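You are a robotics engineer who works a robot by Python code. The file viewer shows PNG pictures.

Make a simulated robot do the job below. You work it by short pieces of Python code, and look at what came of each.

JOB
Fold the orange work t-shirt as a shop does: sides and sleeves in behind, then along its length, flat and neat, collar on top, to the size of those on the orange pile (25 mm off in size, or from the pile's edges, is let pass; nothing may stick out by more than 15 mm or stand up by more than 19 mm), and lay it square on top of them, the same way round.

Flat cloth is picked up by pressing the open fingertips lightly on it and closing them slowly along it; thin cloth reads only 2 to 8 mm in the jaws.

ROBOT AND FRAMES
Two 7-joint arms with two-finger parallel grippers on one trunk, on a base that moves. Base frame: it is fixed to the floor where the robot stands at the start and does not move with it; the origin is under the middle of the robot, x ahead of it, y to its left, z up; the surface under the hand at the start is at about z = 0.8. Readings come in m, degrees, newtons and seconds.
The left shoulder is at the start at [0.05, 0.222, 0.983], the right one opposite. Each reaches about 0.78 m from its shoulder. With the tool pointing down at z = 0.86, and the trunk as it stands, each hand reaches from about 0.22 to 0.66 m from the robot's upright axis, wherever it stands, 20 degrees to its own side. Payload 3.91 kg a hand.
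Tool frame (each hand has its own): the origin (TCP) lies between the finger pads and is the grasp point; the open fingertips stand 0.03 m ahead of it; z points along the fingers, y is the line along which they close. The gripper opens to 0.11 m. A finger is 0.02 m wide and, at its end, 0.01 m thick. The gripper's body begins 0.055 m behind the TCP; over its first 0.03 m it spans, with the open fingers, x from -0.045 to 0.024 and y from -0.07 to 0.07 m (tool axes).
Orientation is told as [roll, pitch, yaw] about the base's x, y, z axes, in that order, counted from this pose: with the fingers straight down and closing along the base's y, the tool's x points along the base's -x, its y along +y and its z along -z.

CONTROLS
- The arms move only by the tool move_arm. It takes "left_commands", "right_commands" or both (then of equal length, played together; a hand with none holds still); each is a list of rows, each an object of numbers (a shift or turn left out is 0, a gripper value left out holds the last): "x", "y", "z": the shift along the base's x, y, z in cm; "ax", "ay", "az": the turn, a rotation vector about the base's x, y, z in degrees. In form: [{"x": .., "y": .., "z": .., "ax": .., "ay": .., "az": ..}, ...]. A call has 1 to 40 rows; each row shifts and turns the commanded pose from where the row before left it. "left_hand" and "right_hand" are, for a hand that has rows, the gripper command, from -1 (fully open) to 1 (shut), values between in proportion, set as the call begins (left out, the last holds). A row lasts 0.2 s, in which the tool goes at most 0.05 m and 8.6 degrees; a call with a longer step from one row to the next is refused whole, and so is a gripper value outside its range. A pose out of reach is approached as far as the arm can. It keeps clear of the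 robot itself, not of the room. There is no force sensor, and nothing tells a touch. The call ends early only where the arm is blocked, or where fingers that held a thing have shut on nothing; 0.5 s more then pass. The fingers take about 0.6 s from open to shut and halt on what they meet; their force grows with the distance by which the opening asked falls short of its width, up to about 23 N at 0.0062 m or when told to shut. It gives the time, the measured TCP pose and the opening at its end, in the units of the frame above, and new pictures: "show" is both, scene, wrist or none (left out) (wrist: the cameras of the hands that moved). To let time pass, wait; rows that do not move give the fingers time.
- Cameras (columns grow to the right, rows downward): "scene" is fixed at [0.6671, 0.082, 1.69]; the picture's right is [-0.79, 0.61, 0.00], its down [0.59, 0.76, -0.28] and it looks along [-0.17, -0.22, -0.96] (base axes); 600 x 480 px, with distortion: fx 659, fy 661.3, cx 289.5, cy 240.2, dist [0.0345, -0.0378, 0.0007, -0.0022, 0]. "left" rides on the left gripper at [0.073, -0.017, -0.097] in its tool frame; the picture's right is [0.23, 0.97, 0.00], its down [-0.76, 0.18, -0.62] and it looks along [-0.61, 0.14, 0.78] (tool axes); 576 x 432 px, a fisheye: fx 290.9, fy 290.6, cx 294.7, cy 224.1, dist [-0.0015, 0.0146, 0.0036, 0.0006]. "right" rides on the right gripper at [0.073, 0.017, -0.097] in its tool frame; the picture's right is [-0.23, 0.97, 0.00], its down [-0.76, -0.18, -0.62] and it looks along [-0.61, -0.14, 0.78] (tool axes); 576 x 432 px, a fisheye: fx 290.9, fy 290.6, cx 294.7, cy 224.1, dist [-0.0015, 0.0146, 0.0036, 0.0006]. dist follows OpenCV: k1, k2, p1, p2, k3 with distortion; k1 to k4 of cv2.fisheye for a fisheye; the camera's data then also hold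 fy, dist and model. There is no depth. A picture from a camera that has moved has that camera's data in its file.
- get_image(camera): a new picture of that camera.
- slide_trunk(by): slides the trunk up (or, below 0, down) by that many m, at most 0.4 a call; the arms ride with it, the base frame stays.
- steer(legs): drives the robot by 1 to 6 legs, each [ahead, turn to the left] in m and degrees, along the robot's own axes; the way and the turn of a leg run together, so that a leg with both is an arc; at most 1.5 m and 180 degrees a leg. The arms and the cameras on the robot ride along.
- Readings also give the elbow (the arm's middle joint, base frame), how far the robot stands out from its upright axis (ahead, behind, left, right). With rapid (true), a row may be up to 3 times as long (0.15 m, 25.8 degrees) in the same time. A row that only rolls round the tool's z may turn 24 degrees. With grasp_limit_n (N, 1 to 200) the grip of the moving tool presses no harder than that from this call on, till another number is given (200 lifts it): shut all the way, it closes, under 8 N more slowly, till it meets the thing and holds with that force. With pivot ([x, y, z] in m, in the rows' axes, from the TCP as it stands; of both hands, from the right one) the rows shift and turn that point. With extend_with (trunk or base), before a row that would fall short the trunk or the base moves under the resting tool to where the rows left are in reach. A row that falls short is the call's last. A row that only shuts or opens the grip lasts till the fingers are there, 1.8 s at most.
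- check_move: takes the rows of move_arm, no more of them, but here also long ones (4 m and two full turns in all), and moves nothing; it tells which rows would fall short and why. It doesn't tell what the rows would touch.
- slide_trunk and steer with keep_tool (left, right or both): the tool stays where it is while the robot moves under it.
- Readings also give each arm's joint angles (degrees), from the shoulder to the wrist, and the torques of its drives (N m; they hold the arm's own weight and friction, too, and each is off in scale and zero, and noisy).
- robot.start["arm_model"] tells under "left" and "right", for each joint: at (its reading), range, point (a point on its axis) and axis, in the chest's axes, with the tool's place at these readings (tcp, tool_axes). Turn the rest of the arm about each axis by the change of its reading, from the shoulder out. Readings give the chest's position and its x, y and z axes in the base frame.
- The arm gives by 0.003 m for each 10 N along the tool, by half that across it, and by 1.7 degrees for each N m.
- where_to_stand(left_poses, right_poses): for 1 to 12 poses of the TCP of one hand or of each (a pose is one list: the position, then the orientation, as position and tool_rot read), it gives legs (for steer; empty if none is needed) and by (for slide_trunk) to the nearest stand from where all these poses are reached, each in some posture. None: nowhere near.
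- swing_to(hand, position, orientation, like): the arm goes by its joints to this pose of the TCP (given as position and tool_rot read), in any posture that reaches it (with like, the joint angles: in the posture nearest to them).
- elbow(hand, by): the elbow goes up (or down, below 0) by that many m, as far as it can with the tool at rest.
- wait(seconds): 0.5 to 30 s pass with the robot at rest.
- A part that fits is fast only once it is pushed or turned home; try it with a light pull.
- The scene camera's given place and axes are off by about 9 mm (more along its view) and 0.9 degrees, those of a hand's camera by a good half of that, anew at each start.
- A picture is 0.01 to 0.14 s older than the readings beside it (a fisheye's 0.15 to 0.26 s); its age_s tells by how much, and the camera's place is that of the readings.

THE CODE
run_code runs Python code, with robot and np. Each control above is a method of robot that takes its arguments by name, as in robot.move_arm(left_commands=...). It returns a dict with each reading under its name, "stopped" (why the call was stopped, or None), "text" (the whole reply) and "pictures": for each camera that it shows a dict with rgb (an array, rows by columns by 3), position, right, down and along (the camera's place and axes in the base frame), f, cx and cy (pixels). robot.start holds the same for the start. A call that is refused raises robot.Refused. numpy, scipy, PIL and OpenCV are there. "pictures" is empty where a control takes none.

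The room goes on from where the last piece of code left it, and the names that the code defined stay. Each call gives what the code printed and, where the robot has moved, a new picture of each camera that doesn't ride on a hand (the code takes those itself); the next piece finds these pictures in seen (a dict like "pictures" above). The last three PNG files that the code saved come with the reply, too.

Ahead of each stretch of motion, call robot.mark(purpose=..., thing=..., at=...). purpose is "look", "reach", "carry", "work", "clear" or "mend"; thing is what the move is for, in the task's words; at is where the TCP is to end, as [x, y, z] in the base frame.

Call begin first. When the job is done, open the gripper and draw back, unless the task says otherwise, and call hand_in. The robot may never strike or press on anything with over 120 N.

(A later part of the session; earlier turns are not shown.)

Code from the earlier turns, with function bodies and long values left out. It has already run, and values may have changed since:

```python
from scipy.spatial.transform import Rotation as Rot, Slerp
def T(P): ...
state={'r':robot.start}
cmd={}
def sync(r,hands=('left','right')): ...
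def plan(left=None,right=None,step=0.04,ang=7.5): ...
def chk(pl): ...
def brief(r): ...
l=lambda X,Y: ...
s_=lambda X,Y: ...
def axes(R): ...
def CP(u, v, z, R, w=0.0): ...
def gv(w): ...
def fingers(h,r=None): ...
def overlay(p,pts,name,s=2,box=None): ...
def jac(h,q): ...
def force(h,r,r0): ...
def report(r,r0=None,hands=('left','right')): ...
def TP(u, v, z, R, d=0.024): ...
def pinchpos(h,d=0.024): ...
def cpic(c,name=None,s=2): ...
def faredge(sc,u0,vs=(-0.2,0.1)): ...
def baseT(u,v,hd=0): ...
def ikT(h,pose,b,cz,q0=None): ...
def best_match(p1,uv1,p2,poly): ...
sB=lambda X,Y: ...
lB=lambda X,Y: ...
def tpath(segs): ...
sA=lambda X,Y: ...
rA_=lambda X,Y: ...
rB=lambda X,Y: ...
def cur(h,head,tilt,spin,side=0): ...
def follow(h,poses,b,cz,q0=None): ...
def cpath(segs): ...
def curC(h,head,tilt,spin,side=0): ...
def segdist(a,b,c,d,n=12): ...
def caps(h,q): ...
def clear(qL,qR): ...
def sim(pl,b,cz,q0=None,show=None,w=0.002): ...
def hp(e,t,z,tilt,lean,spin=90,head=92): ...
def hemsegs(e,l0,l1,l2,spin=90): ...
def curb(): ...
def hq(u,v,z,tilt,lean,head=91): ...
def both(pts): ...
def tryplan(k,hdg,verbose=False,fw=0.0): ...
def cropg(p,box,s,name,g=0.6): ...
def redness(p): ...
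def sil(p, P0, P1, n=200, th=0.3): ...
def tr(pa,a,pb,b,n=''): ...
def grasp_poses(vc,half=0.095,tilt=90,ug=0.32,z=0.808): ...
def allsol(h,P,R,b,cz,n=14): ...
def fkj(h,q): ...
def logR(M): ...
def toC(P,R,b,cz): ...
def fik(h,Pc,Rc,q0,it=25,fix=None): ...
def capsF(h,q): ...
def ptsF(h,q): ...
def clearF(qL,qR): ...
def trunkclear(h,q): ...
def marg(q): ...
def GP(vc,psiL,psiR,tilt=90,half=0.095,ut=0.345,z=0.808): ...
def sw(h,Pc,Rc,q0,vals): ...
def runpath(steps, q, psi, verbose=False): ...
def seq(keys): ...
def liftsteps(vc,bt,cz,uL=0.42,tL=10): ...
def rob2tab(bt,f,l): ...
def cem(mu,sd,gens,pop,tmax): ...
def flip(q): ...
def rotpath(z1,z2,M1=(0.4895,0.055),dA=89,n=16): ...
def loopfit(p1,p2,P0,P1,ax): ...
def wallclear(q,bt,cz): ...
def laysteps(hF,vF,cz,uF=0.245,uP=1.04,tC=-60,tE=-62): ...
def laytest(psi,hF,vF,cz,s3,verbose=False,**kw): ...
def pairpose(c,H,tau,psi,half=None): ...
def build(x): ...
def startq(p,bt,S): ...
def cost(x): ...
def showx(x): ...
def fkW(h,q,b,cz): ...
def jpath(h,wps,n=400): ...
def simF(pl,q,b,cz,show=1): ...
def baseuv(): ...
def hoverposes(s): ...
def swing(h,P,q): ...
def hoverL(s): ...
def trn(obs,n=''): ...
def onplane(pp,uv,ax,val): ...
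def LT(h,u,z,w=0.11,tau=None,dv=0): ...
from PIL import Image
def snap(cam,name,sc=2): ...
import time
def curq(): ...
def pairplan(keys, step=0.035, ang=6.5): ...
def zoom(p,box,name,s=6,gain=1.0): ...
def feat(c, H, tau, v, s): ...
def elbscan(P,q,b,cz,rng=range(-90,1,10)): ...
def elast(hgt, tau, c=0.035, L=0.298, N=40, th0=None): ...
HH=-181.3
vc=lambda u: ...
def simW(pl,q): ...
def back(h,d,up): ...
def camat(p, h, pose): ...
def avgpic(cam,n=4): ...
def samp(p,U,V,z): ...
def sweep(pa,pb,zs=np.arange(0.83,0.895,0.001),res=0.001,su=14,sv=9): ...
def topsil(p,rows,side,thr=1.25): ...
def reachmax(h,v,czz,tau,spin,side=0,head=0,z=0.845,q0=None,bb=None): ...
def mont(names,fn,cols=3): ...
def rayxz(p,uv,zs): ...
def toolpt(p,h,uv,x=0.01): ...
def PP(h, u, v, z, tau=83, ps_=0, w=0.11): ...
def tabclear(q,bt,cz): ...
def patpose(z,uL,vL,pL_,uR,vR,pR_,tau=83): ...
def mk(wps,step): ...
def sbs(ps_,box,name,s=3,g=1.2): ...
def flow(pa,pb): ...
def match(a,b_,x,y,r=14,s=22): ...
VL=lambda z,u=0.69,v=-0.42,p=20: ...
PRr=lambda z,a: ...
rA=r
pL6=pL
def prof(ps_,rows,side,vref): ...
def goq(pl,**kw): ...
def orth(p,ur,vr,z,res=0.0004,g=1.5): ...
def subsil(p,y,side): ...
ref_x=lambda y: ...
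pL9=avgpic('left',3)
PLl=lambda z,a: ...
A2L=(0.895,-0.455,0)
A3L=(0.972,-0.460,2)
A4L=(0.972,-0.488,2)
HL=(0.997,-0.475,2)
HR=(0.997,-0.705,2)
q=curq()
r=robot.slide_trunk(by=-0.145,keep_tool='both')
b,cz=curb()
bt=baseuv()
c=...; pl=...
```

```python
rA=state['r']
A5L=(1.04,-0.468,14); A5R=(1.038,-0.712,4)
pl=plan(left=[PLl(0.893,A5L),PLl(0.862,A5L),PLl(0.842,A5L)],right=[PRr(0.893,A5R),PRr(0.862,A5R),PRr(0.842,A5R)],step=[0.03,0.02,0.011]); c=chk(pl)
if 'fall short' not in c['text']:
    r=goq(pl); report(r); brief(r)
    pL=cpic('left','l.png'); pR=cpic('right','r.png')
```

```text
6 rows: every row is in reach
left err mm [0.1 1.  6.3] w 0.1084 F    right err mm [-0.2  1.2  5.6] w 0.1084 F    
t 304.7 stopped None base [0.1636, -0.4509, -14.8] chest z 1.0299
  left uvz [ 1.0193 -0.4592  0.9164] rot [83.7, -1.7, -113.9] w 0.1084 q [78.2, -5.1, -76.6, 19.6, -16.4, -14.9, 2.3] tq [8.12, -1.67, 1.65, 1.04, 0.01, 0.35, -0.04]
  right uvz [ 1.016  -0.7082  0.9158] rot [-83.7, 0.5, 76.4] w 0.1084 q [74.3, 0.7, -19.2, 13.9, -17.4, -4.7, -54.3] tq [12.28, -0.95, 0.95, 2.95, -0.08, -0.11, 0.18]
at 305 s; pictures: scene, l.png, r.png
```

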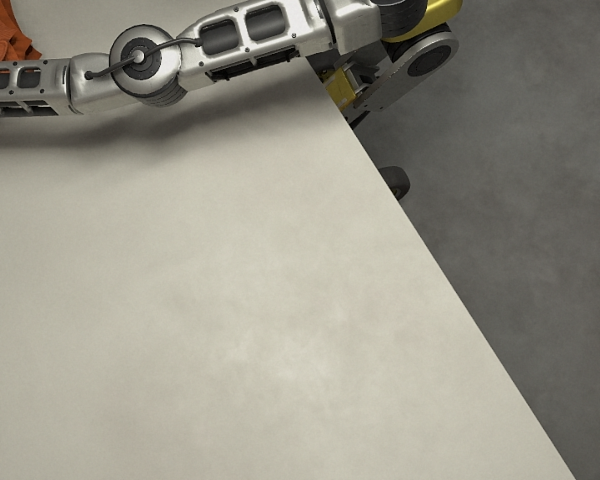

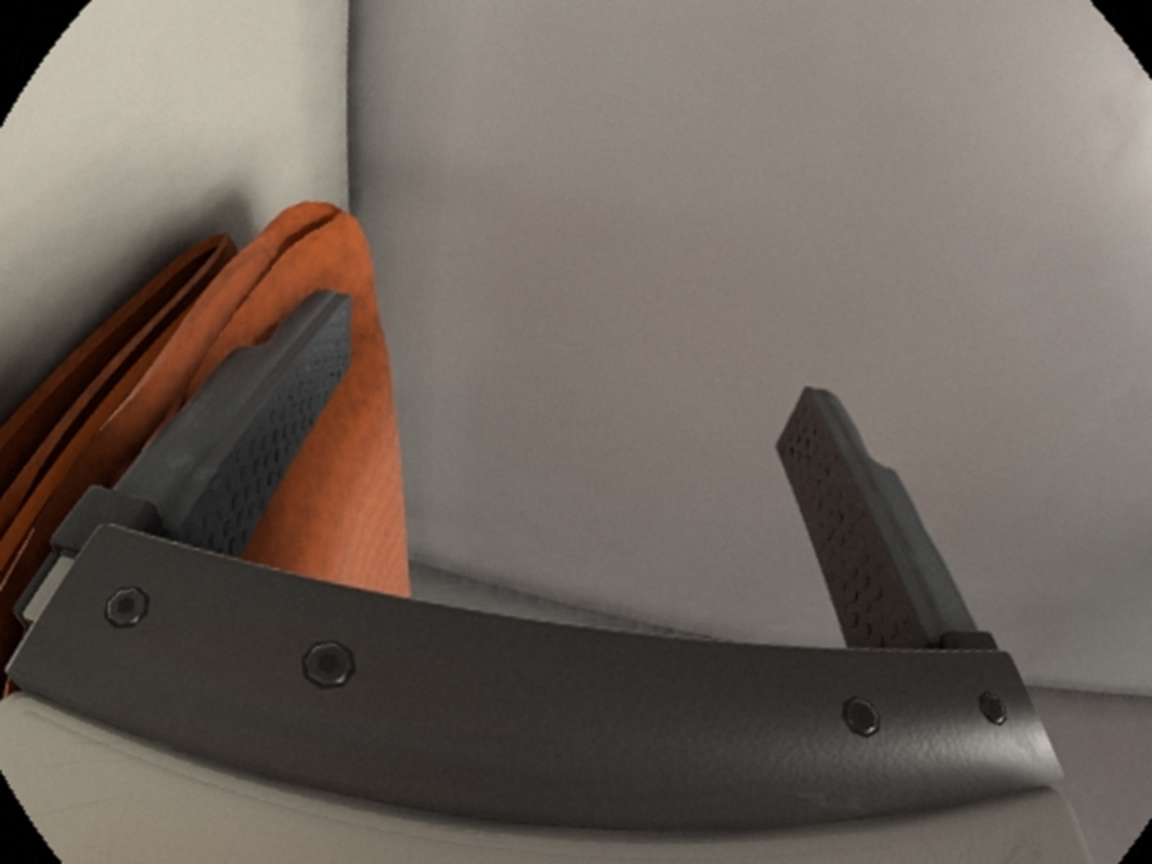

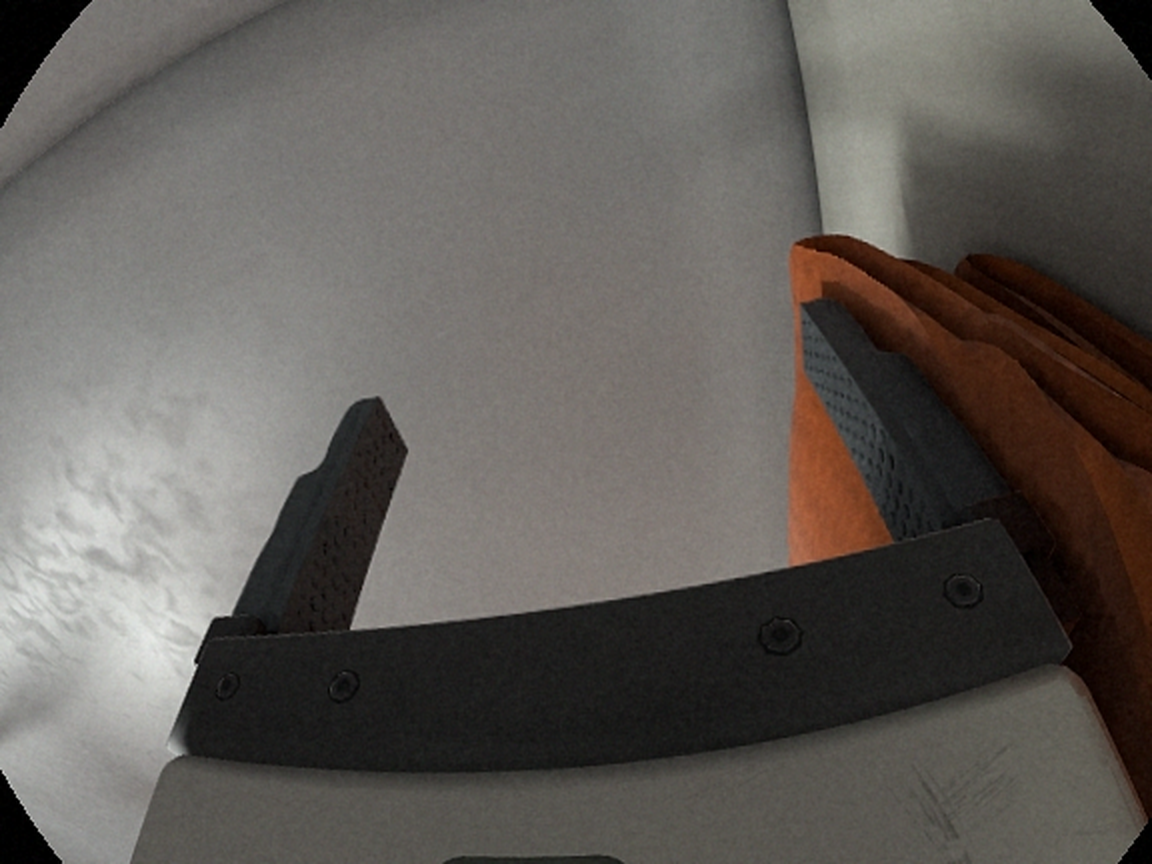

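```python
for uL in (1.032,1.028,1.022):
    A6L=(uL,-0.505,18); A6R=(1.04,-0.672,2)
    pl=plan(left=[PLl(0.888,A5L),PLl(0.888,A6L),PLl(0.862,A6L),PLl(0.842,A6L)],right=[PRr(0.888,A5R),PRr(0.888,A6R),PRr(0.862,A6R),PRr(0.842,A6R)],step=[0.025,0.04,0.03,0.011]); c=chk(pl)
    if 'fall short' not in c['text']: break
if 'fall short' not in c['text']:
    r=goq(pl); report(r)
    HR2=(1.03,-0.68,2)
    pl=plan(left=[PLl(0.895,A6L),PLl(0.91,(0.86,-0.46,18)),VL(0.895,0.72,-0.425,20),VL(0.822)],right=[PRr(0.895,A6R),PRr(0.91,HR2),PRr(0.91,HR2),PRr(0.91,HR2)],step=[0.03,0.045,0.045,0.035]); c=chk(pl); b,cz=curb(); qq=simW(pl,curq()); print(tabclear(qq,bt,cz))
```

```text
6 rows: every row is in reach
left err mm [-2.   0.9  6.6] w 0.1082 F    right err mm [0.1 1.  5.9] w 0.1084 F    
13 rows: every row is in reach
0 L [80, -6, -79, 20, -4, -13, -6] R [72, 0, -26, 23, -8, -13, -56] {'left': 0, 'right': 0} [0.093 0.103]
1 L [83, -4, -81, 24, 6, -16, -13] R [74, 1, -28, 26, -2, -17, -59] {'left': 0, 'right': 0} [0.093 0.11 ]
2 L [81, 9, -81, 55, 3, -32, -9] R [73, 2, -29, 29, -1, -18, -60] {'left': 0, 'right': 0} [0.091 0.105]
3 L [80, 17, -81, 73, 2, -42, -8] R [72, 3, -29, 32, 0, -20, -61] {'left': 0, 'right': 0} [0.089 0.102]
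4 L [79, 23, -81, 88, 1, -51, -8] R [72, 3, -29, 34, 1, -21, -62] {'left': 0, 'right': 0} [0.087 0.099]
5 L [78, 28, -81, 100, 1, -58, -7] R [71, 4, -29, 36, 2, -23, -62] {'left': 0, 'right': 0} [0.085 0.096]
6 L [77, 32, -81, 109, 0, -63, -6] R [71, 4, -29, 36, 2, -23, -62] {'left': 0, 'right': 0} [0.085 0.096]
7 L [75, 35, -81, 118, -1, -68, -6] R [71, 4, -29, 36, 2, -23, -62] {'left': 0, 'right': 0} [0.085 0.096]
8 L [74, 37, -82, 126, -2, -73, -5] R [71, 4, -29, 36, 2, -23, -62] {'left': 0, 'right': 0} [0.085 0.096]
9 L [72, 39, -83, 133, -4, -78, -4] R [71, 4, -29, 36, 2, -23, -62] {'left': 0, 'right': 0} [0.085 0.096]
10 L [69, 39, -86, 134, -10, -78, -3] R [71, 4, -29, 36, 2, -23, -62] {'left': 0, 'right': 0} [0.085 0.091]
11 L [65, 40, -89, 134, -16, -79, -1] R [71, 4, -29, 36, 2, -23, -62] {'left': 0, 'right': 0} [0.085 0.076]
12 L [62, 40, -92, 134, -22, -79, 0] R [71, 4, -29, 36, 2, -23, -62] {'left': 0, 'right': 0} [0.085 0.056]
{'left': (0.416, 0.056), 'right': (0.085, 0.096)}
at 306 s; pictures: scene
```

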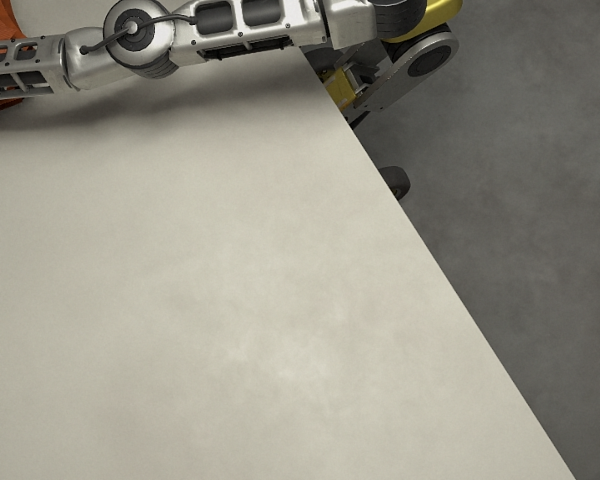

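```python
robot.mark(purpose='look',thing='flatness of the orange work t-shirt',at=list(map(float,pl['left'][-1][0])))
r=goq(pl); report(r); brief(r); print(tabclear(curq(),bt,curb()[1]))
time.sleep(1.0)
pL10=avgpic('left',4)
sbs([pL6,pL9,pL10],(340,0,700,600),'l.png',3)
def prof2(ps_,rows):
    for y in rows:
        o=[]
        for p in ps_:
            uv=subsil(p,y,1)
            if uv is None: o.append('-'); continue
            X=onplane(p,uv,1,-0.48 if y<210 else -0.685)
            if X[0]>1.05: X=onplane(p,uv,0,1.05)
            o.append('(%.3f %.3f) %.1f'%(X[0],X[1],(X[2]-0.8)*1000))
        print(y,' | '.join(o))
prof2([pL6,pL9,pL10],range(32,580,16))
```

```text
left err mm [0.7 0.4 0. ] w 0.11 F    right err mm [ 0.1  0.4 -0.5] w 0.1097 F    
t 309.7 stopped None base [0.1609, -0.4519, -14.8] chest z 1.0287
  left uvz [ 0.6709 -0.4089  0.89  ] rot [83.6, -2.3, -119.6] w 0.11 q [53.4, 39.2, -82.9, 134.1, -23.5, -76.9, -6.6] tq [6.29, 0.32, 5.6, 3.52, -0.79, 0.28, -0.15]
  right uvz [ 1.0083 -0.678   0.9777] rot [-83.0, 0.4, 78.2] w 0.1097 q [71.8, 5.1, -30.3, 36.4, 3.2, -22.7, -62.9] tq [16.54, -0.43, 2.49, 5.46, -0.37, 0.87, 0.04]
{'left': (0.413, 0.031), 'right': (0.082, 0.097)}
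32 (1.050 -0.447) 67.4 | (1.050 -0.447) 68.4 | (1.050 -0.449) 62.6
48 (1.050 -0.459) 71.6 | (1.050 -0.459) 71.8 | (1.050 -0.462) 64.8
64 (1.050 -0.472) 72.8 | (1.050 -0.473) 72.9 | (1.050 -0.476) 64.8
80 (1.034 -0.480) 73.9 | (1.033 -0.480) 74.1 | (1.025 -0.480) 66.2
96 (1.001 -0.480) 74.8 | (1.000 -0.480) 75.0 | (0.994 -0.480) 67.7
112 (0.972 -0.480) 74.8 | (0.971 -0.480) 75.2 | (0.965 -0.480) 68.7
128 (0.946 -0.480) 75.4 | (0.946 -0.480) 75.8 | (0.940 -0.480) 68.3
144 (0.923 -0.480) 75.3 | (0.922 -0.480) 75.8 | (0.918 -0.480) 69.2
160 (0.902 -0.480) 75.1 | (0.901 -0.480) 75.4 | (0.898 -0.480) 69.7
176 (0.883 -0.480) 74.6 | (0.882 -0.480) 74.9 | (0.879 -0.480) 69.7
192 (0.866 -0.480) 74.4 | (0.866 -0.480) 74.8 | (0.863 -0.480) 70.0
208 (0.850 -0.480) 73.3 | (0.849 -0.480) 73.7 | (0.848 -0.480) 71.4
224 (1.050 -0.638) 64.4 | (1.050 -0.638) 64.7 | (1.050 -0.640) 60.9
240 (1.050 -0.656) 68.2 | (1.050 -0.657) 67.4 | (1.050 -0.659) 62.3
256 (1.050 -0.676) 69.9 | (1.050 -0.677) 68.2 | (1.050 -0.679) 64.1
272 (1.035 -0.685) 70.7 | (1.034 -0.685) 68.6 | (1.032 -0.685) 65.5
288 (1.012 -0.685) 72.3 | (1.010 -0.685) 69.8 | (1.008 -0.685) 66.2
304 (0.990 -0.685) 74.2 | (0.988 -0.685) 70.8 | (0.987 -0.685) 67.5
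320 (0.969 -0.685) 75.4 | (0.967 -0.685) 70.2 | (0.966 -0.685) 67.9
336 (0.949 -0.685) 75.7 | (0.947 -0.685) 69.8 | (0.946 -0.685) 67.5
352 (0.930 -0.685) 76.5 | (0.927 -0.685) 68.7 | (0.926 -0.685) 67.1
368 (0.912 -0.685) 77.0 | (0.909 -0.685) 68.1 | (0.908 -0.685) 66.8
384 (0.895 -0.685) 77.1 | (0.892 -0.685) 69.4 | (0.891 -0.685) 67.6
400 (0.878 -0.685) 76.5 | (0.876 -0.685) 69.3 | (0.875 -0.685) 67.8
416 (0.862 -0.685) 74.5 | (0.860 -0.685) 68.7 | (0.859 -0.685) 67.3
432 (0.846 -0.685) 72.4 | (0.844 -0.685) 67.8 | (0.844 -0.685) 66.4
448 (0.830 -0.685) 69.7 | (0.829 -0.685) 66.1 | (0.829 -0.685) 65.0
464 (0.815 -0.685) 66.8 | (0.814 -0.685) 64.9 | (0.814 -0.685) 63.7
480 (0.801 -0.685) 64.9 | (0.800 -0.685) 64.3 | (0.800 -0.685) 62.8
496 (0.787 -0.685) 63.7 | (0.787 -0.685) 64.3 | (0.787 -0.685) 63.0
512 (0.774 -0.685) 62.7 | (0.774 -0.685) 63.4 | (0.774 -0.685) 62.3
528 (0.761 -0.685) 62.9 | (0.761 -0.685) 63.8 | (0.761 -0.685) 62.5
544 (0.749 -0.685) 63.5 | (0.749 -0.685) 64.3 | (0.749 -0.685) 62.9
560 (0.737 -0.685) 62.0 | (0.737 -0.685) 61.9 | (0.736 -0.685) 60.7
576 (0.722 -0.685) 51.2 | - | -
at 310 s; pictures: scene, l.png
```

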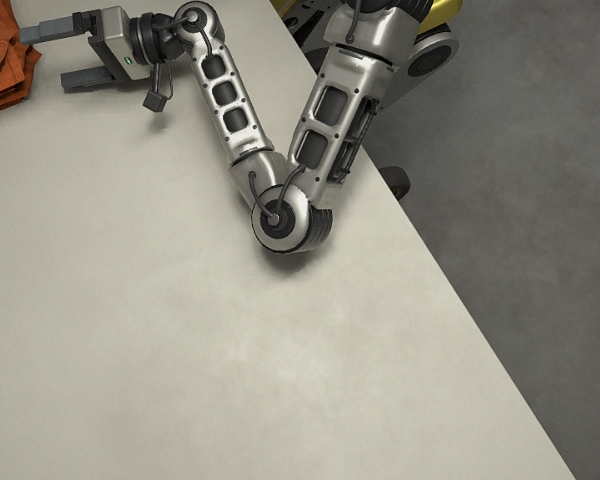

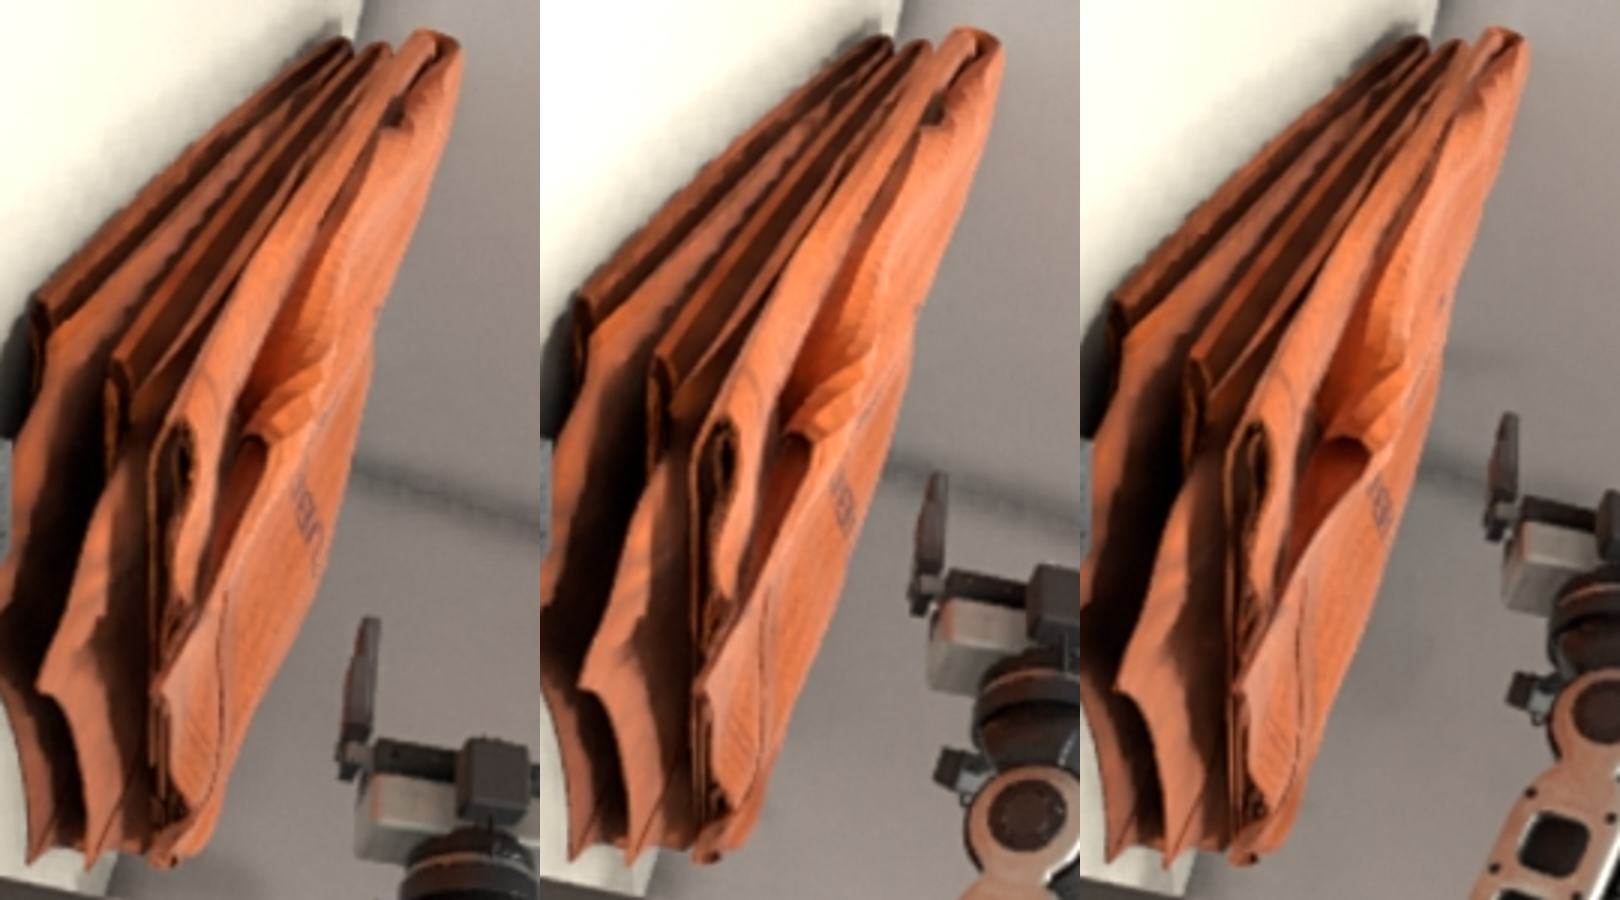

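```python
zoom(pL10,(430,170,620,420),'l.png',10,1.2)
for y in range(200,320,12):
    uv=subsil(pL10,y,1); print(y,[onplane(pL10,uv,1,v).round(4).tolist() for v in (-0.465,-0.48)])
for n,uv in (('loop top',(533,305)),('loop outer',(505,292)),('top2',(545,295))): print(n,[onplane(pL10,uv,1,v).round(4).tolist() for v in (-0.458,-0.466,-0.475)])
ps=cpic('scene'); zoom(ps,(0,20,120,240),'s.png',9,1.5)
```

```text
200 [[0.8329, -0.465, 0.8718], [0.8549, -0.48, 0.8705]]
212 [[0.8234, -0.465, 0.8731], [0.8445, -0.48, 0.8719]]
224 [[0.8142, -0.465, 0.8739], [0.8344, -0.48, 0.8728]]
236 [[0.8056, -0.465, 0.8746], [0.8249, -0.48, 0.8736]]
248 [[0.7976, -0.465, 0.8758], [0.8161, -0.48, 0.8749]]
260 [[0.7898, -0.465, 0.8766], [0.8076, -0.48, 0.8758]]
272 [[0.7824, -0.465, 0.8771], [0.7994, -0.48, 0.8764]]
284 [[0.7751, -0.465, 0.8773], [0.7914, -0.48, 0.8765]]
296 [[0.7683, -0.465, 0.8778], [0.7839, -0.48, 0.8771]]
308 [[0.7617, -0.465, 0.8781], [0.7767, -0.48, 0.8774]]
loop top [[0.7519, -0.458, 0.8675], [0.7597, -0.466, 0.8665], [0.7685, -0.475, 0.8654]]
loop outer [[0.7544, -0.458, 0.8566], [0.7624, -0.466, 0.855], [0.7714, -0.475, 0.8532]]
top2 [[0.7583, -0.458, 0.8702], [0.7664, -0.466, 0.8693], [0.7756, -0.475, 0.8684]]
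at 310 s; pictures: l.png, s.png
```

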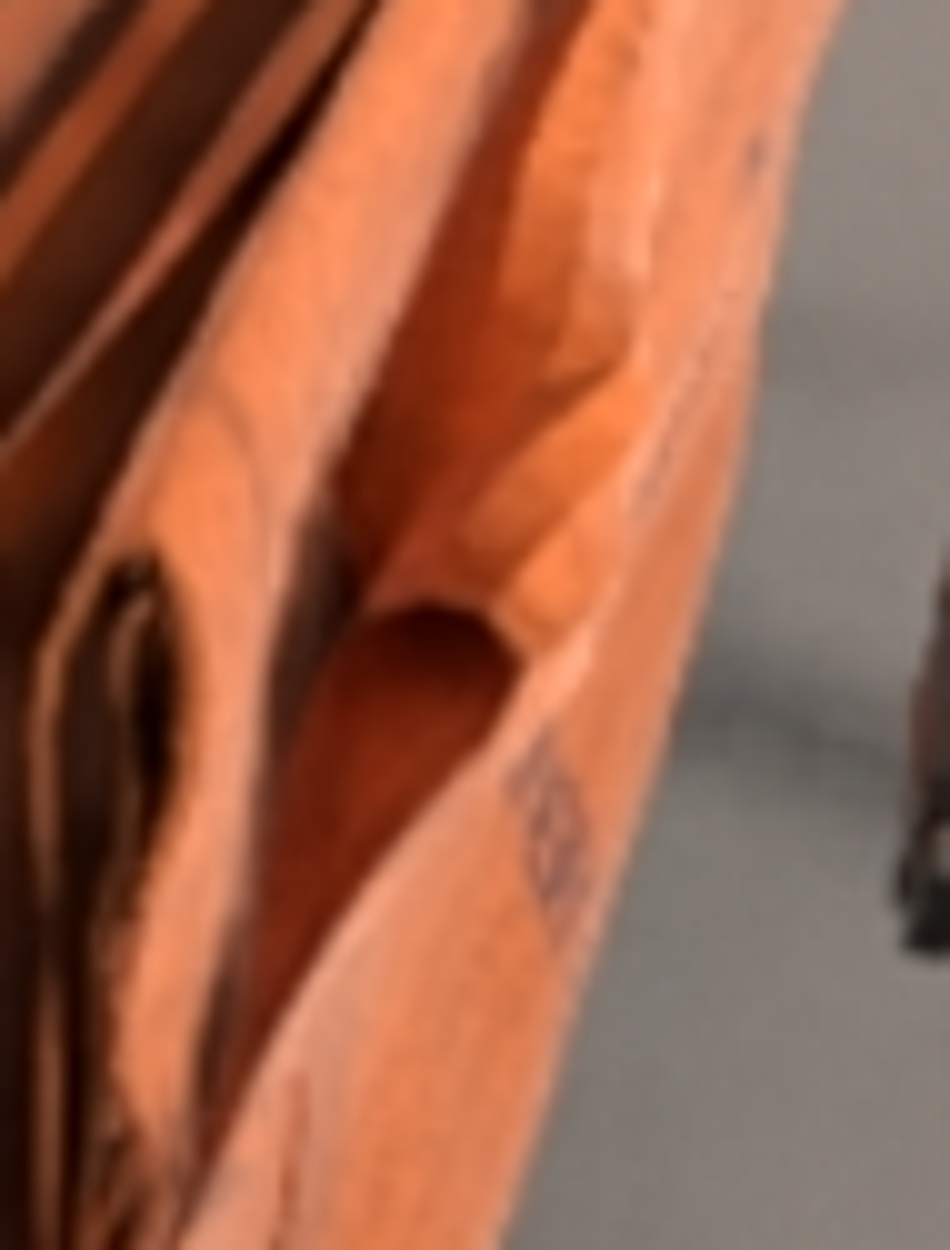

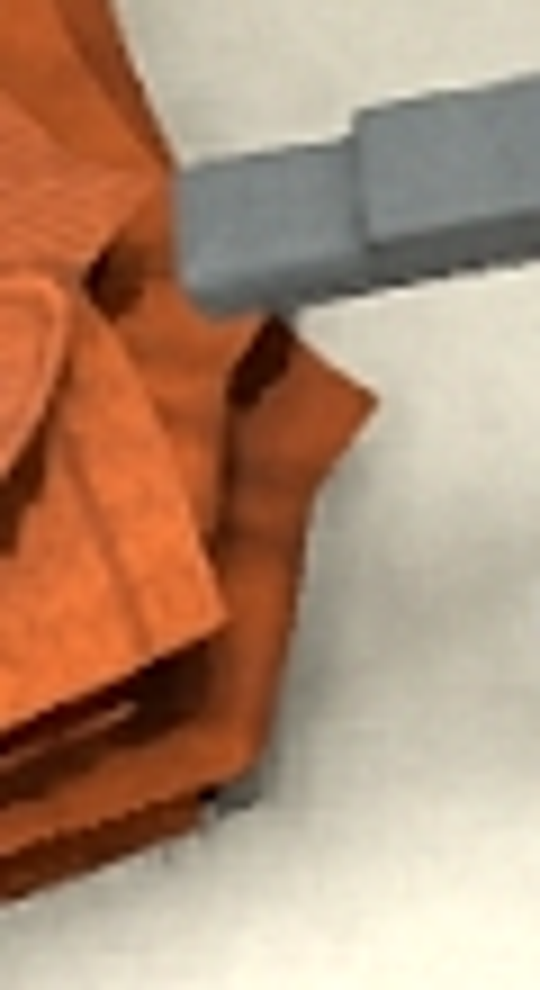

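```python
B1L=(0.915,-0.478,2); B1R=(0.915,-0.694,2); B2L=(0.835,-0.462,-4)
robot.mark(purpose='work',thing='side folds of the orange work t-shirt (pat flat)',at=list(map(float,PRr(0.842,B1R)[0])))
r=robot.slide_trunk(by=0.145); sync(r); brief(r); b,cz=curb(); bt=baseuv()
pl=plan(left=[PLl(0.925,(0.86,-0.465,6)),PLl(0.89,B1L),PLl(0.862,B1L),PLl(0.842,B1L)],right=[PRr(0.94,(0.935,-0.692,2)),PRr(0.89,B1R),PRr(0.862,B1R),PRr(0.842,B1R)],step=[0.04,0.035,0.03,0.011]); c=chk(pl); qq=simW(pl,curq()); print(tabclear(qq,bt,cz))
if 'fall short' not in c['text']:
    r=goq(pl); report(r); print(tabclear(curq(),bt,curb()[1]))
    HR3=(0.915,-0.70,2)
    pl=plan(left=[PLl(0.888,B1L),PLl(0.89,B2L),PLl(0.862,B2L),PLl(0.842,B2L)],right=[PRr(0.888,B1R),PRr(0.93,HR3),PRr(0.93,HR3),PRr(0.93,HR3)],step=[0.025,0.04,0.03,0.011]); c=chk(pl)
    if 'fall short' not in c['text']:
        r=goq(pl); report(r); pL=cpic('left','l.png'); pR=cpic('right','r.png')
```

```text
t 312.0 stopped None base [0.1609, -0.4519, -14.8] chest z 1.1739
  left uvz [ 0.671  -0.4083  1.0342] rot [83.5, -2.2, -119.6] w 0.11 q [54.1, 39.4, -83.7, 134.1, -23.4, -77.0, -6.0] tq [6.77, 0.76, 5.8, 4.17, -0.69, 0.24, -0.19]
  right uvz [ 1.0085 -0.6782  1.1215] rot [-82.9, 0.3, 78.2] w 0.1097 q [71.6, 5.0, -29.7, 36.3, 3.0, -22.6, -63.4] tq [17.27, -0.04, 2.14, 6.22, -0.18, 0.73, -0.12]
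10 rows: every row is in reach
0 L [55, 36, -82, 126, -22, -75, -5] R [64, 7, -28, 47, 0, -26, -60] {'left': 0, 'right': 0} [0.081 0.177]
1 L [56, 32, -81, 118, -21, -74, -4] R [57, 9, -27, 56, -2, -28, -59] {'left': 0, 'right': 0} [0.079 0.175]
2 L [57, 27, -81, 108, -21, -72, -3] R [51, 11, -27, 62, -4, -29, -57] {'left': 0, 'right': 0} [0.072 0.152]
3 L [58, 22, -80, 99, -21, -70, -2] R [46, 12, -26, 68, -6, -29, -56] {'left': 0, 'right': 0} [0.067 0.131]
4 L [59, 17, -80, 88, -21, -67, -1] R [41, 14, -24, 73, -8, -28, -55] {'left': 0, 'right': 0} [0.063 0.112]
5 L [59, 12, -80, 77, -23, -63, 1] R [37, 13, -23, 73, -11, -26, -54] {'left': 0, 'right': 0} [0.066 0.099]
6 L [60, 6, -80, 64, -25, -59, 5] R [33, 12, -21, 73, -14, -23, -53] {'left': 0, 'right': 0} [0.069 0.087]
7 L [58, 5, -81, 59, -28, -57, 9] R [32, 10, -19, 69, -19, -18, -51] {'left': 0, 'right': 0} [0.069 0.08 ]
8 L [57, 4, -82, 57, -30, -56, 11] R [31, 9, -18, 67, -21, -16, -51] {'left': 0, 'right': 0} [0.069 0.078]
9 L [57, 3, -82, 55, -31, -55, 12] R [31, 8, -17, 65, -22, -14, -51] {'left': 0, 'right': 0} [0.069 0.077]
{'left': (0.335, 0.077), 'right': (0.069, 0.077)}
left err mm [-0.4 -0.5  5.9] w 0.1084 F    right err mm [-0.5  0.7  6.8] w 0.1082 F    
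{'left': (0.33, 0.081), 'right': (0.066, 0.077)}
8 rows: every row is in reach
left err mm [ 0.  -0.1  6. ] w 0.1082 F    right err mm [-0.1  0.8  1.3] w 0.1097 F
at 316 s; pictures: scene, l.png, r.png
```

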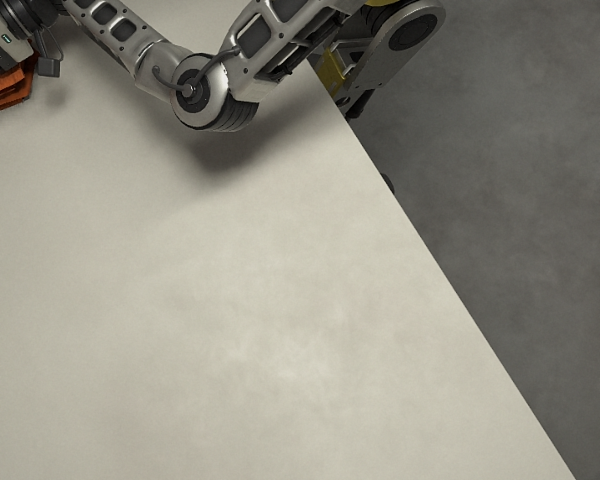

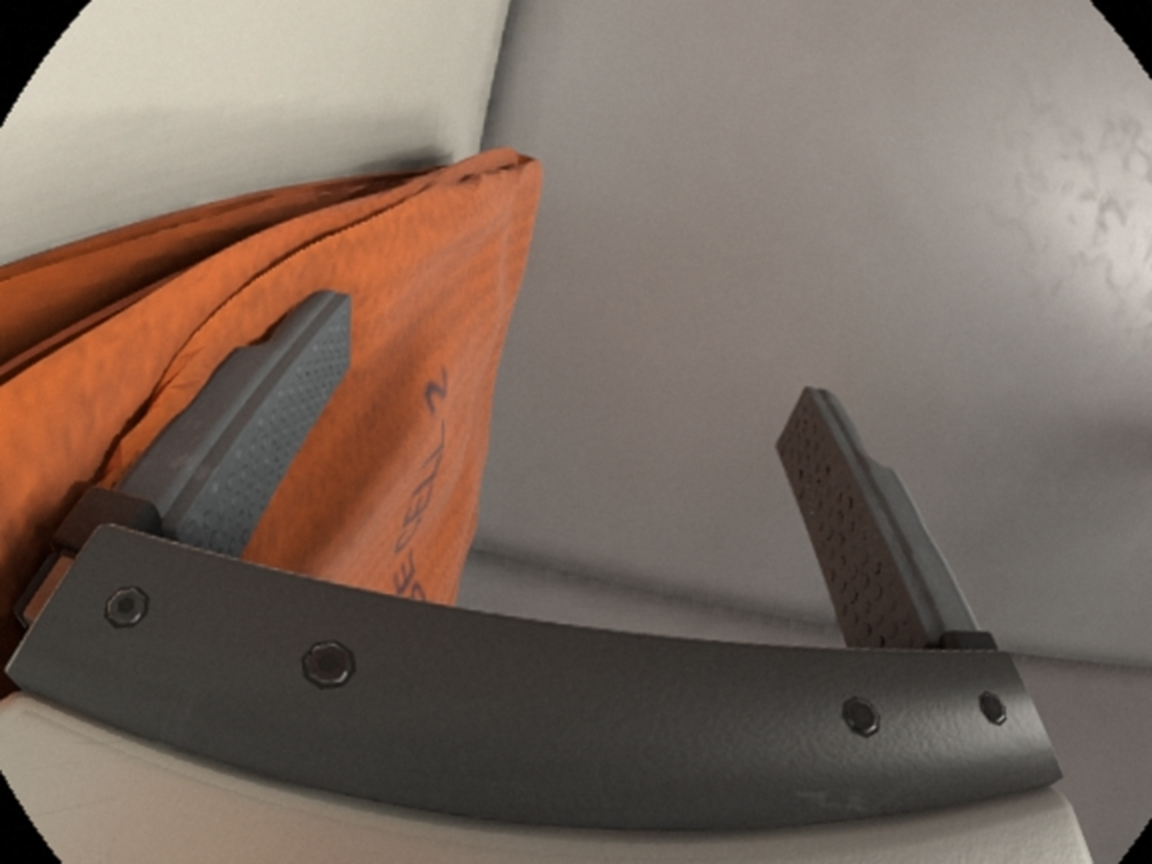

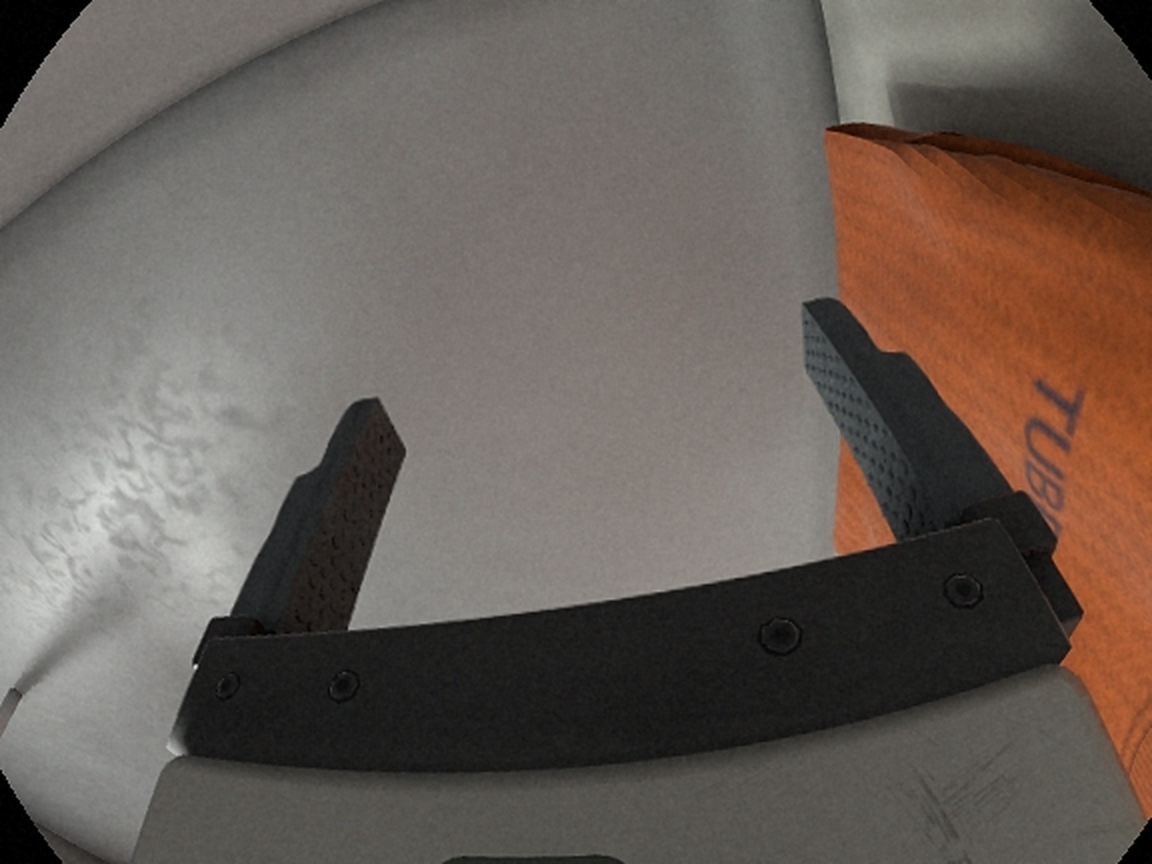

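```python
PRtop=pairpose((0.80,-0.575,1.09),HH,-32,{'left':20,'right':8},0.122)['right']
mid=lambda a,b_,t:(a[0]*(1-t)+b_[0]*t,a[1]*Rot.from_rotvec((a[1].inv()*b_[1]).as_rotvec()*t))
pl=plan(left=[PLl(0.89,B2L),VL(0.895,0.72,-0.425,16),VL(0.822)],right=[mid(cmd['right'],PRtop,0.22),mid(cmd['right'],PRtop,0.65),PRtop],step=[0.03,0.04,0.035]); c=chk(pl); qq=simW(pl,curq()); print(tabclear(qq,bt,cz))
robot.mark(purpose='clear',thing='folded orange work t-shirt',at=list(map(float,pl['left'][-1][0])))
if 'fall short' not in c['text']:
    r=goq(pl); report(r); print(tabclear(curq(),bt,curb()[1]))
    time.sleep(1.0)
    pL11=avgpic('left',4); pR11=avgpic('right',4)
    sbs([pL6,pL10,pL11],(340,0,700,600),'l.png',3)
    prof2([pL6,pL10,pL11],range(32,580,16))
    Image.fromarray(orth(pR11,(0.68,1.10),(-0.77,-0.40),0.86,0.00045,1.1)).save('r.png')
```

```text
9 rows: every row is in reach
0 L [52, 10, -81, 80, -30, -78, 3] R [38, 20, -27, 83, -1, -40, -56] {'left': 0, 'right': 0} [0.034 0.101]
1 L [54, 10, -80, 84, -28, -79, 0] R [41, 22, -28, 88, 4, -50, -58] {'left': 0, 'right': 0} [0.025 0.12 ]
2 L [52, 17, -81, 95, -28, -79, 0] R [43, 23, -29, 91, 9, -59, -60] {'left': 0, 'right': 0} [0.019 0.127]
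3 L [50, 23, -83, 104, -29, -77, 0] R [46, 23, -29, 92, 13, -69, -62] {'left': 0, 'right': 0} [0.017 0.128]
4 L [49, 29, -84, 112, -31, -75, 0] R [49, 23, -29, 93, 16, -77, -63] {'left': 0, 'right': 0} [0.016 0.129]
5 L [48, 35, -86, 120, -33, -72, 1] R [53, 23, -29, 93, 19, -86, -65] {'left': 0, 'right': 0} [0.017 0.13 ]
6 L [45, 36, -88, 118, -38, -70, 4] R [56, 22, -29, 93, 22, -94, -65] {'left': 0, 'right': 0} [0.02  0.105]
7 L [43, 36, -90, 116, -42, -68, 8] R [60, 21, -29, 91, 25, -102, -66] {'left': 0, 'right': 0} [0.023 0.081]
8 L [40, 37, -92, 114, -47, -67, 12] R [64, 20, -29, 88, 27, -110, -67] {'left': 0, 'right': 0} [0.028 0.056]
{'left': (0.415, 0.056), 'right': (0.028, 0.214)}
left err mm [-0.  -0.2  1. ] w 0.11 F    right err mm [-0.7  0.7  1.2] w 0.1097 F    
{'left': (0.411, 0.058), 'right': (0.026, 0.214)}
32 (1.050 -0.447) 67.4 | (1.050 -0.449) 62.6 | (1.050 -0.451) 63.1
48 (1.050 -0.459) 71.6 | (1.050 -0.462) 64.8 | (1.050 -0.464) 64.8
64 (1.050 -0.472) 72.8 | (1.050 -0.476) 64.8 | (1.050 -0.478) 64.8
80 (1.034 -0.480) 73.9 | (1.025 -0.480) 66.2 | (1.020 -0.480) 66.5
96 (1.001 -0.480) 74.8 | (0.994 -0.480) 67.7 | (0.989 -0.480) 68.2
112 (0.972 -0.480) 74.8 | (0.965 -0.480) 68.7 | (0.961 -0.480) 68.8
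128 (0.946 -0.480) 75.4 | (0.940 -0.480) 68.3 | (0.936 -0.480) 68.5
144 (0.923 -0.480) 75.3 | (0.918 -0.480) 69.2 | (0.914 -0.480) 69.6
160 (0.902 -0.480) 75.1 | (0.898 -0.480) 69.7 | (0.894 -0.480) 70.2
176 (0.883 -0.480) 74.6 | (0.879 -0.480) 69.7 | (0.876 -0.480) 70.5
192 (0.866 -0.480) 74.4 | (0.863 -0.480) 70.0 | (0.860 -0.480) 71.2
208 (0.850 -0.480) 73.3 | (0.848 -0.480) 71.4 | (0.846 -0.480) 72.5
224 (1.050 -0.638) 64.4 | (1.050 -0.640) 60.9 | (1.050 -0.643) 60.7
240 (1.050 -0.656) 68.2 | (1.050 -0.659) 62.3 | (1.050 -0.663) 61.3
256 (1.050 -0.676) 69.9 | (1.050 -0.679) 64.1 | (1.050 -0.683) 63.3
272 (1.035 -0.685) 70.7 | (1.032 -0.685) 65.5 | (1.028 -0.685) 65.5
288 (1.012 -0.685) 72.3 | (1.008 -0.685) 66.2 | (1.005 -0.685) 66.3
304 (0.990 -0.685) 74.2 | (0.987 -0.685) 67.5 | (0.983 -0.685) 67.4
320 (0.969 -0.685) 75.4 | (0.966 -0.685) 67.9 | (0.962 -0.685) 67.5
336 (0.949 -0.685) 75.7 | (0.946 -0.685) 67.5 | (0.942 -0.685) 67.4
352 (0.930 -0.685) 76.5 | (0.926 -0.685) 67.1 | (0.923 -0.685) 66.6
368 (0.912 -0.685) 77.0 | (0.908 -0.685) 66.8 | (0.905 -0.685) 66.7
384 (0.895 -0.685) 77.1 | (0.891 -0.685) 67.6 | (0.888 -0.685) 66.7
400 (0.878 -0.685) 76.5 | (0.875 -0.685) 67.8 | (0.872 -0.685) 66.3
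416 (0.862 -0.685) 74.5 | (0.859 -0.685) 67.3 | (0.856 -0.685) 65.3
432 (0.846 -0.685) 72.4 | (0.844 -0.685) 66.4 | (0.840 -0.685) 64.9
448 (0.830 -0.685) 69.7 | (0.829 -0.685) 65.0 | (0.826 -0.685) 63.9
464 (0.815 -0.685) 66.8 | (0.814 -0.685) 63.7 | (0.811 -0.685) 63.0
480 (0.801 -0.685) 64.9 | (0.800 -0.685) 62.8 | (0.797 -0.685) 63.1
496 (0.787 -0.685) 63.7 | (0.787 -0.685) 63.0 | (0.784 -0.685) 63.3
512 (0.774 -0.685) 62.7 | (0.774 -0.685) 62.3 | (0.771 -0.685) 62.5
528 (0.761 -0.685) 62.9 | (0.761 -0.685) 62.5 | (0.759 -0.685) 63.4
544 (0.749 -0.685) 63.5 | (0.749 -0.685) 62.9 | (0.747 -0.685) 63.5
560 (0.737 -0.685) 62.0 | (0.736 -0.685) 60.7 | (0.734 -0.685) 60.9
576 (0.722 -0.685) 51.2 | - | -
at 319 s; pictures: scene, l.png, r.png
```

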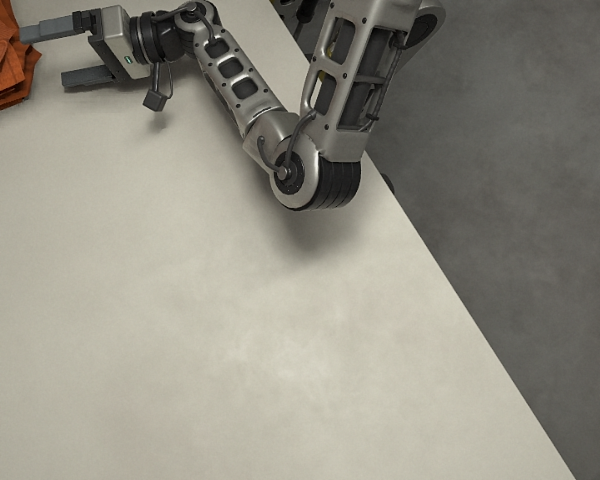

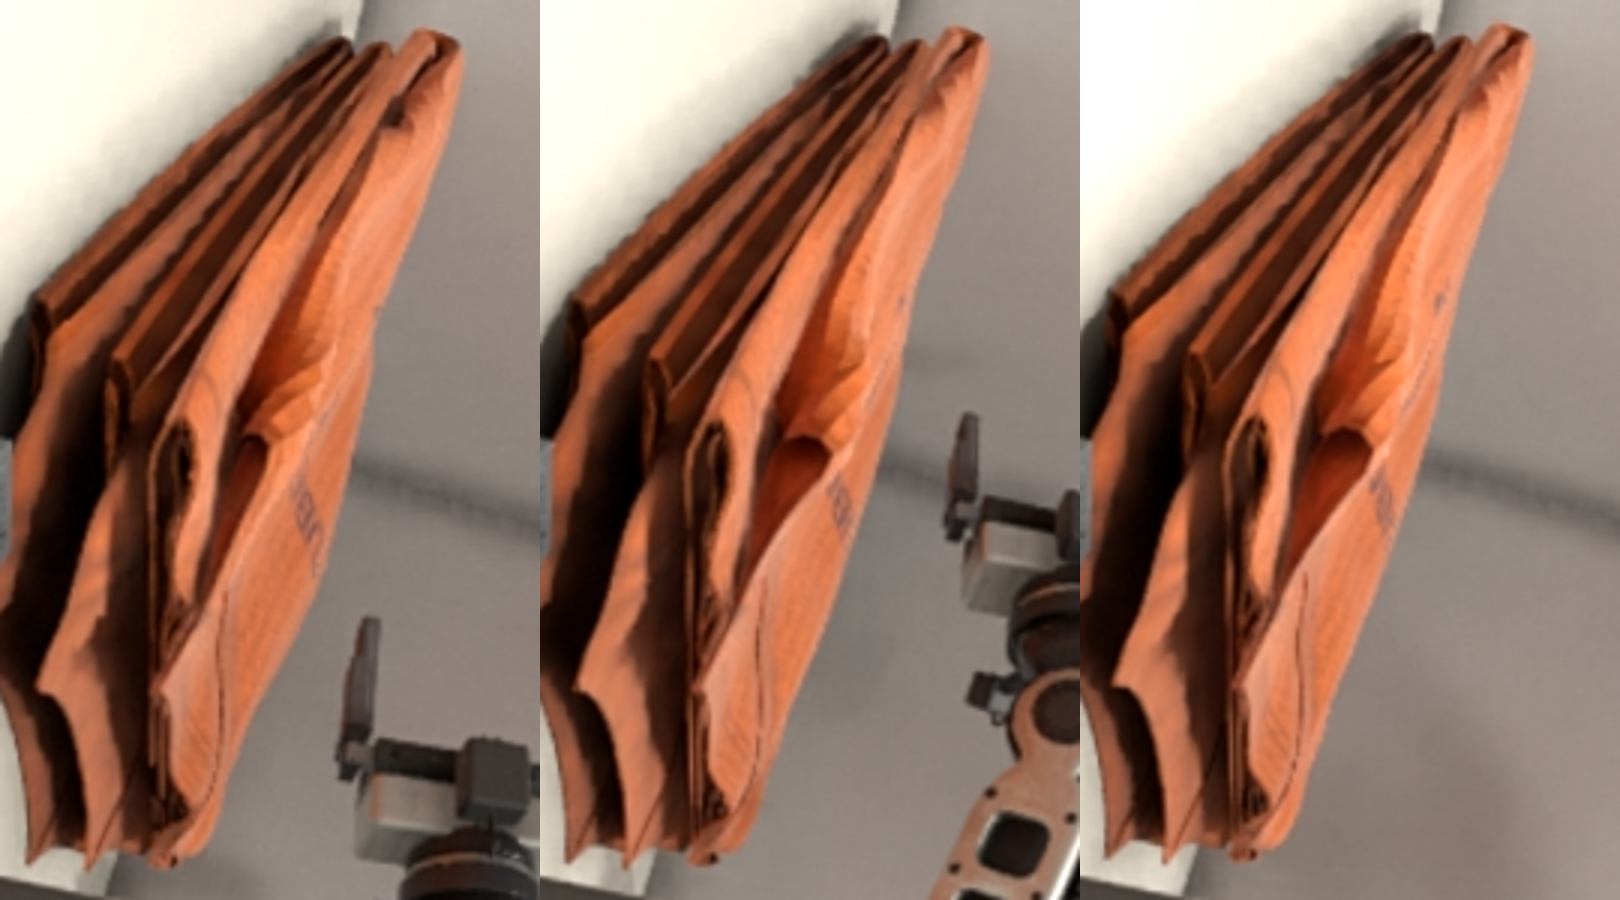

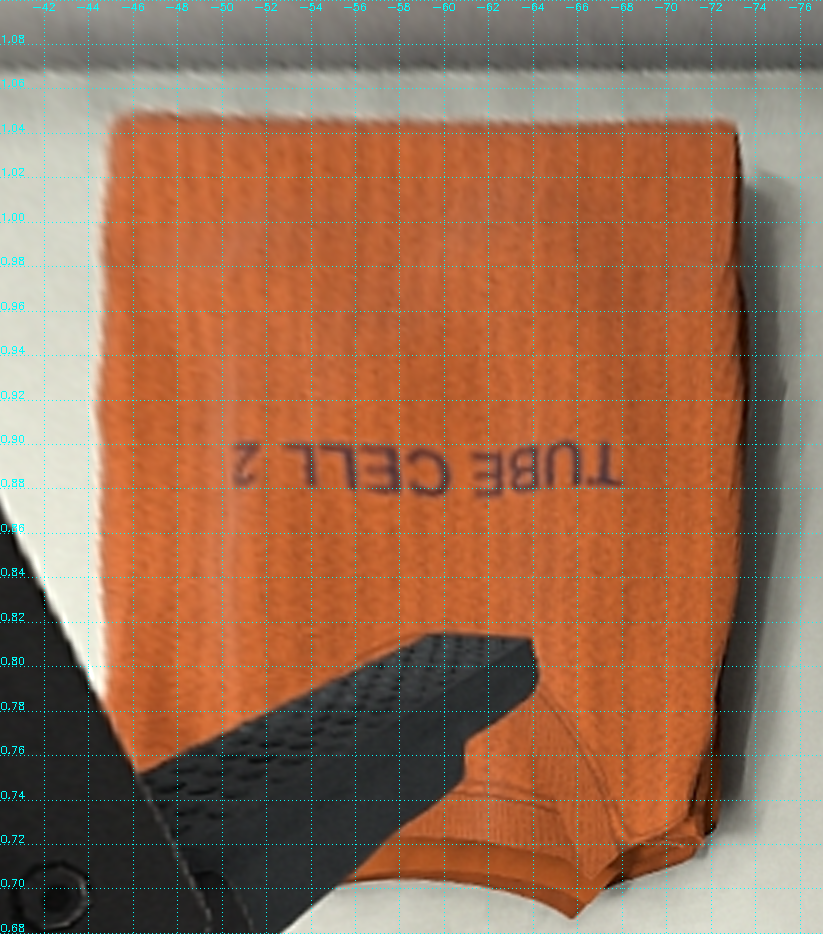

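```python
PLtop=pairpose((0.76,-0.56,1.08),HH,-35,{'left':12,'right':8},0.122)['left']
pl=plan(left=[VL(0.89,0.685,-0.42,19),PLtop],step=[0.035,0.045]); c=chk(pl)
q=curq(); b,cz=curb()
qq=q['left'].copy()
for p in pl['left']: qq,e=fik('left',*toC(*p,b,cz),qq,25)
print(qq.round(),e,clearF(qq,q['right']))
robot.mark(purpose='clear',thing='folded orange work t-shirt',at=list(map(float,pl['left'][-1][0])))
if 'fall short' not in c['text'] and clearF(qq,q['right'])[0]>0.04:
    r=goq(pl); report(r); print(tabclear(curq(),bt,curb()[1]))
    time.sleep(0.6)
    pL12=avgpic('left',6); pR12=avgpic('right',6); print(T(pL12['position']).round(3),T(pR12['position']).round(3))
    Image.fromarray(pL12['rgb'].astype(np.uint8)).resize((1152,864),Image.LANCZOS).save('l.png')
    Image.fromarray(np.hstack([orth(p,(0.68,1.10),(-0.77,-0.40),0.855,0.0005,1.1) for p in (pL12,pR12)])).save('r.png')
```

```text
9 rows: every row is in reach
[ 77.  23. -60. 102.  52. -95. -23.] 6.432071477874541e-05 (0.172, 'body', 'wr')
left err mm [-0.   0.2  1.3] w 0.11 F    right err mm [0.  0.7 1.5] w 0.1097 F    
{'left': (0.386, 0.265), 'right': (0.026, 0.214)}
[ 0.702 -0.348  1.148] [ 0.716 -0.753  1.188]
at 321 s; pictures: scene, l.png, r.png
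```

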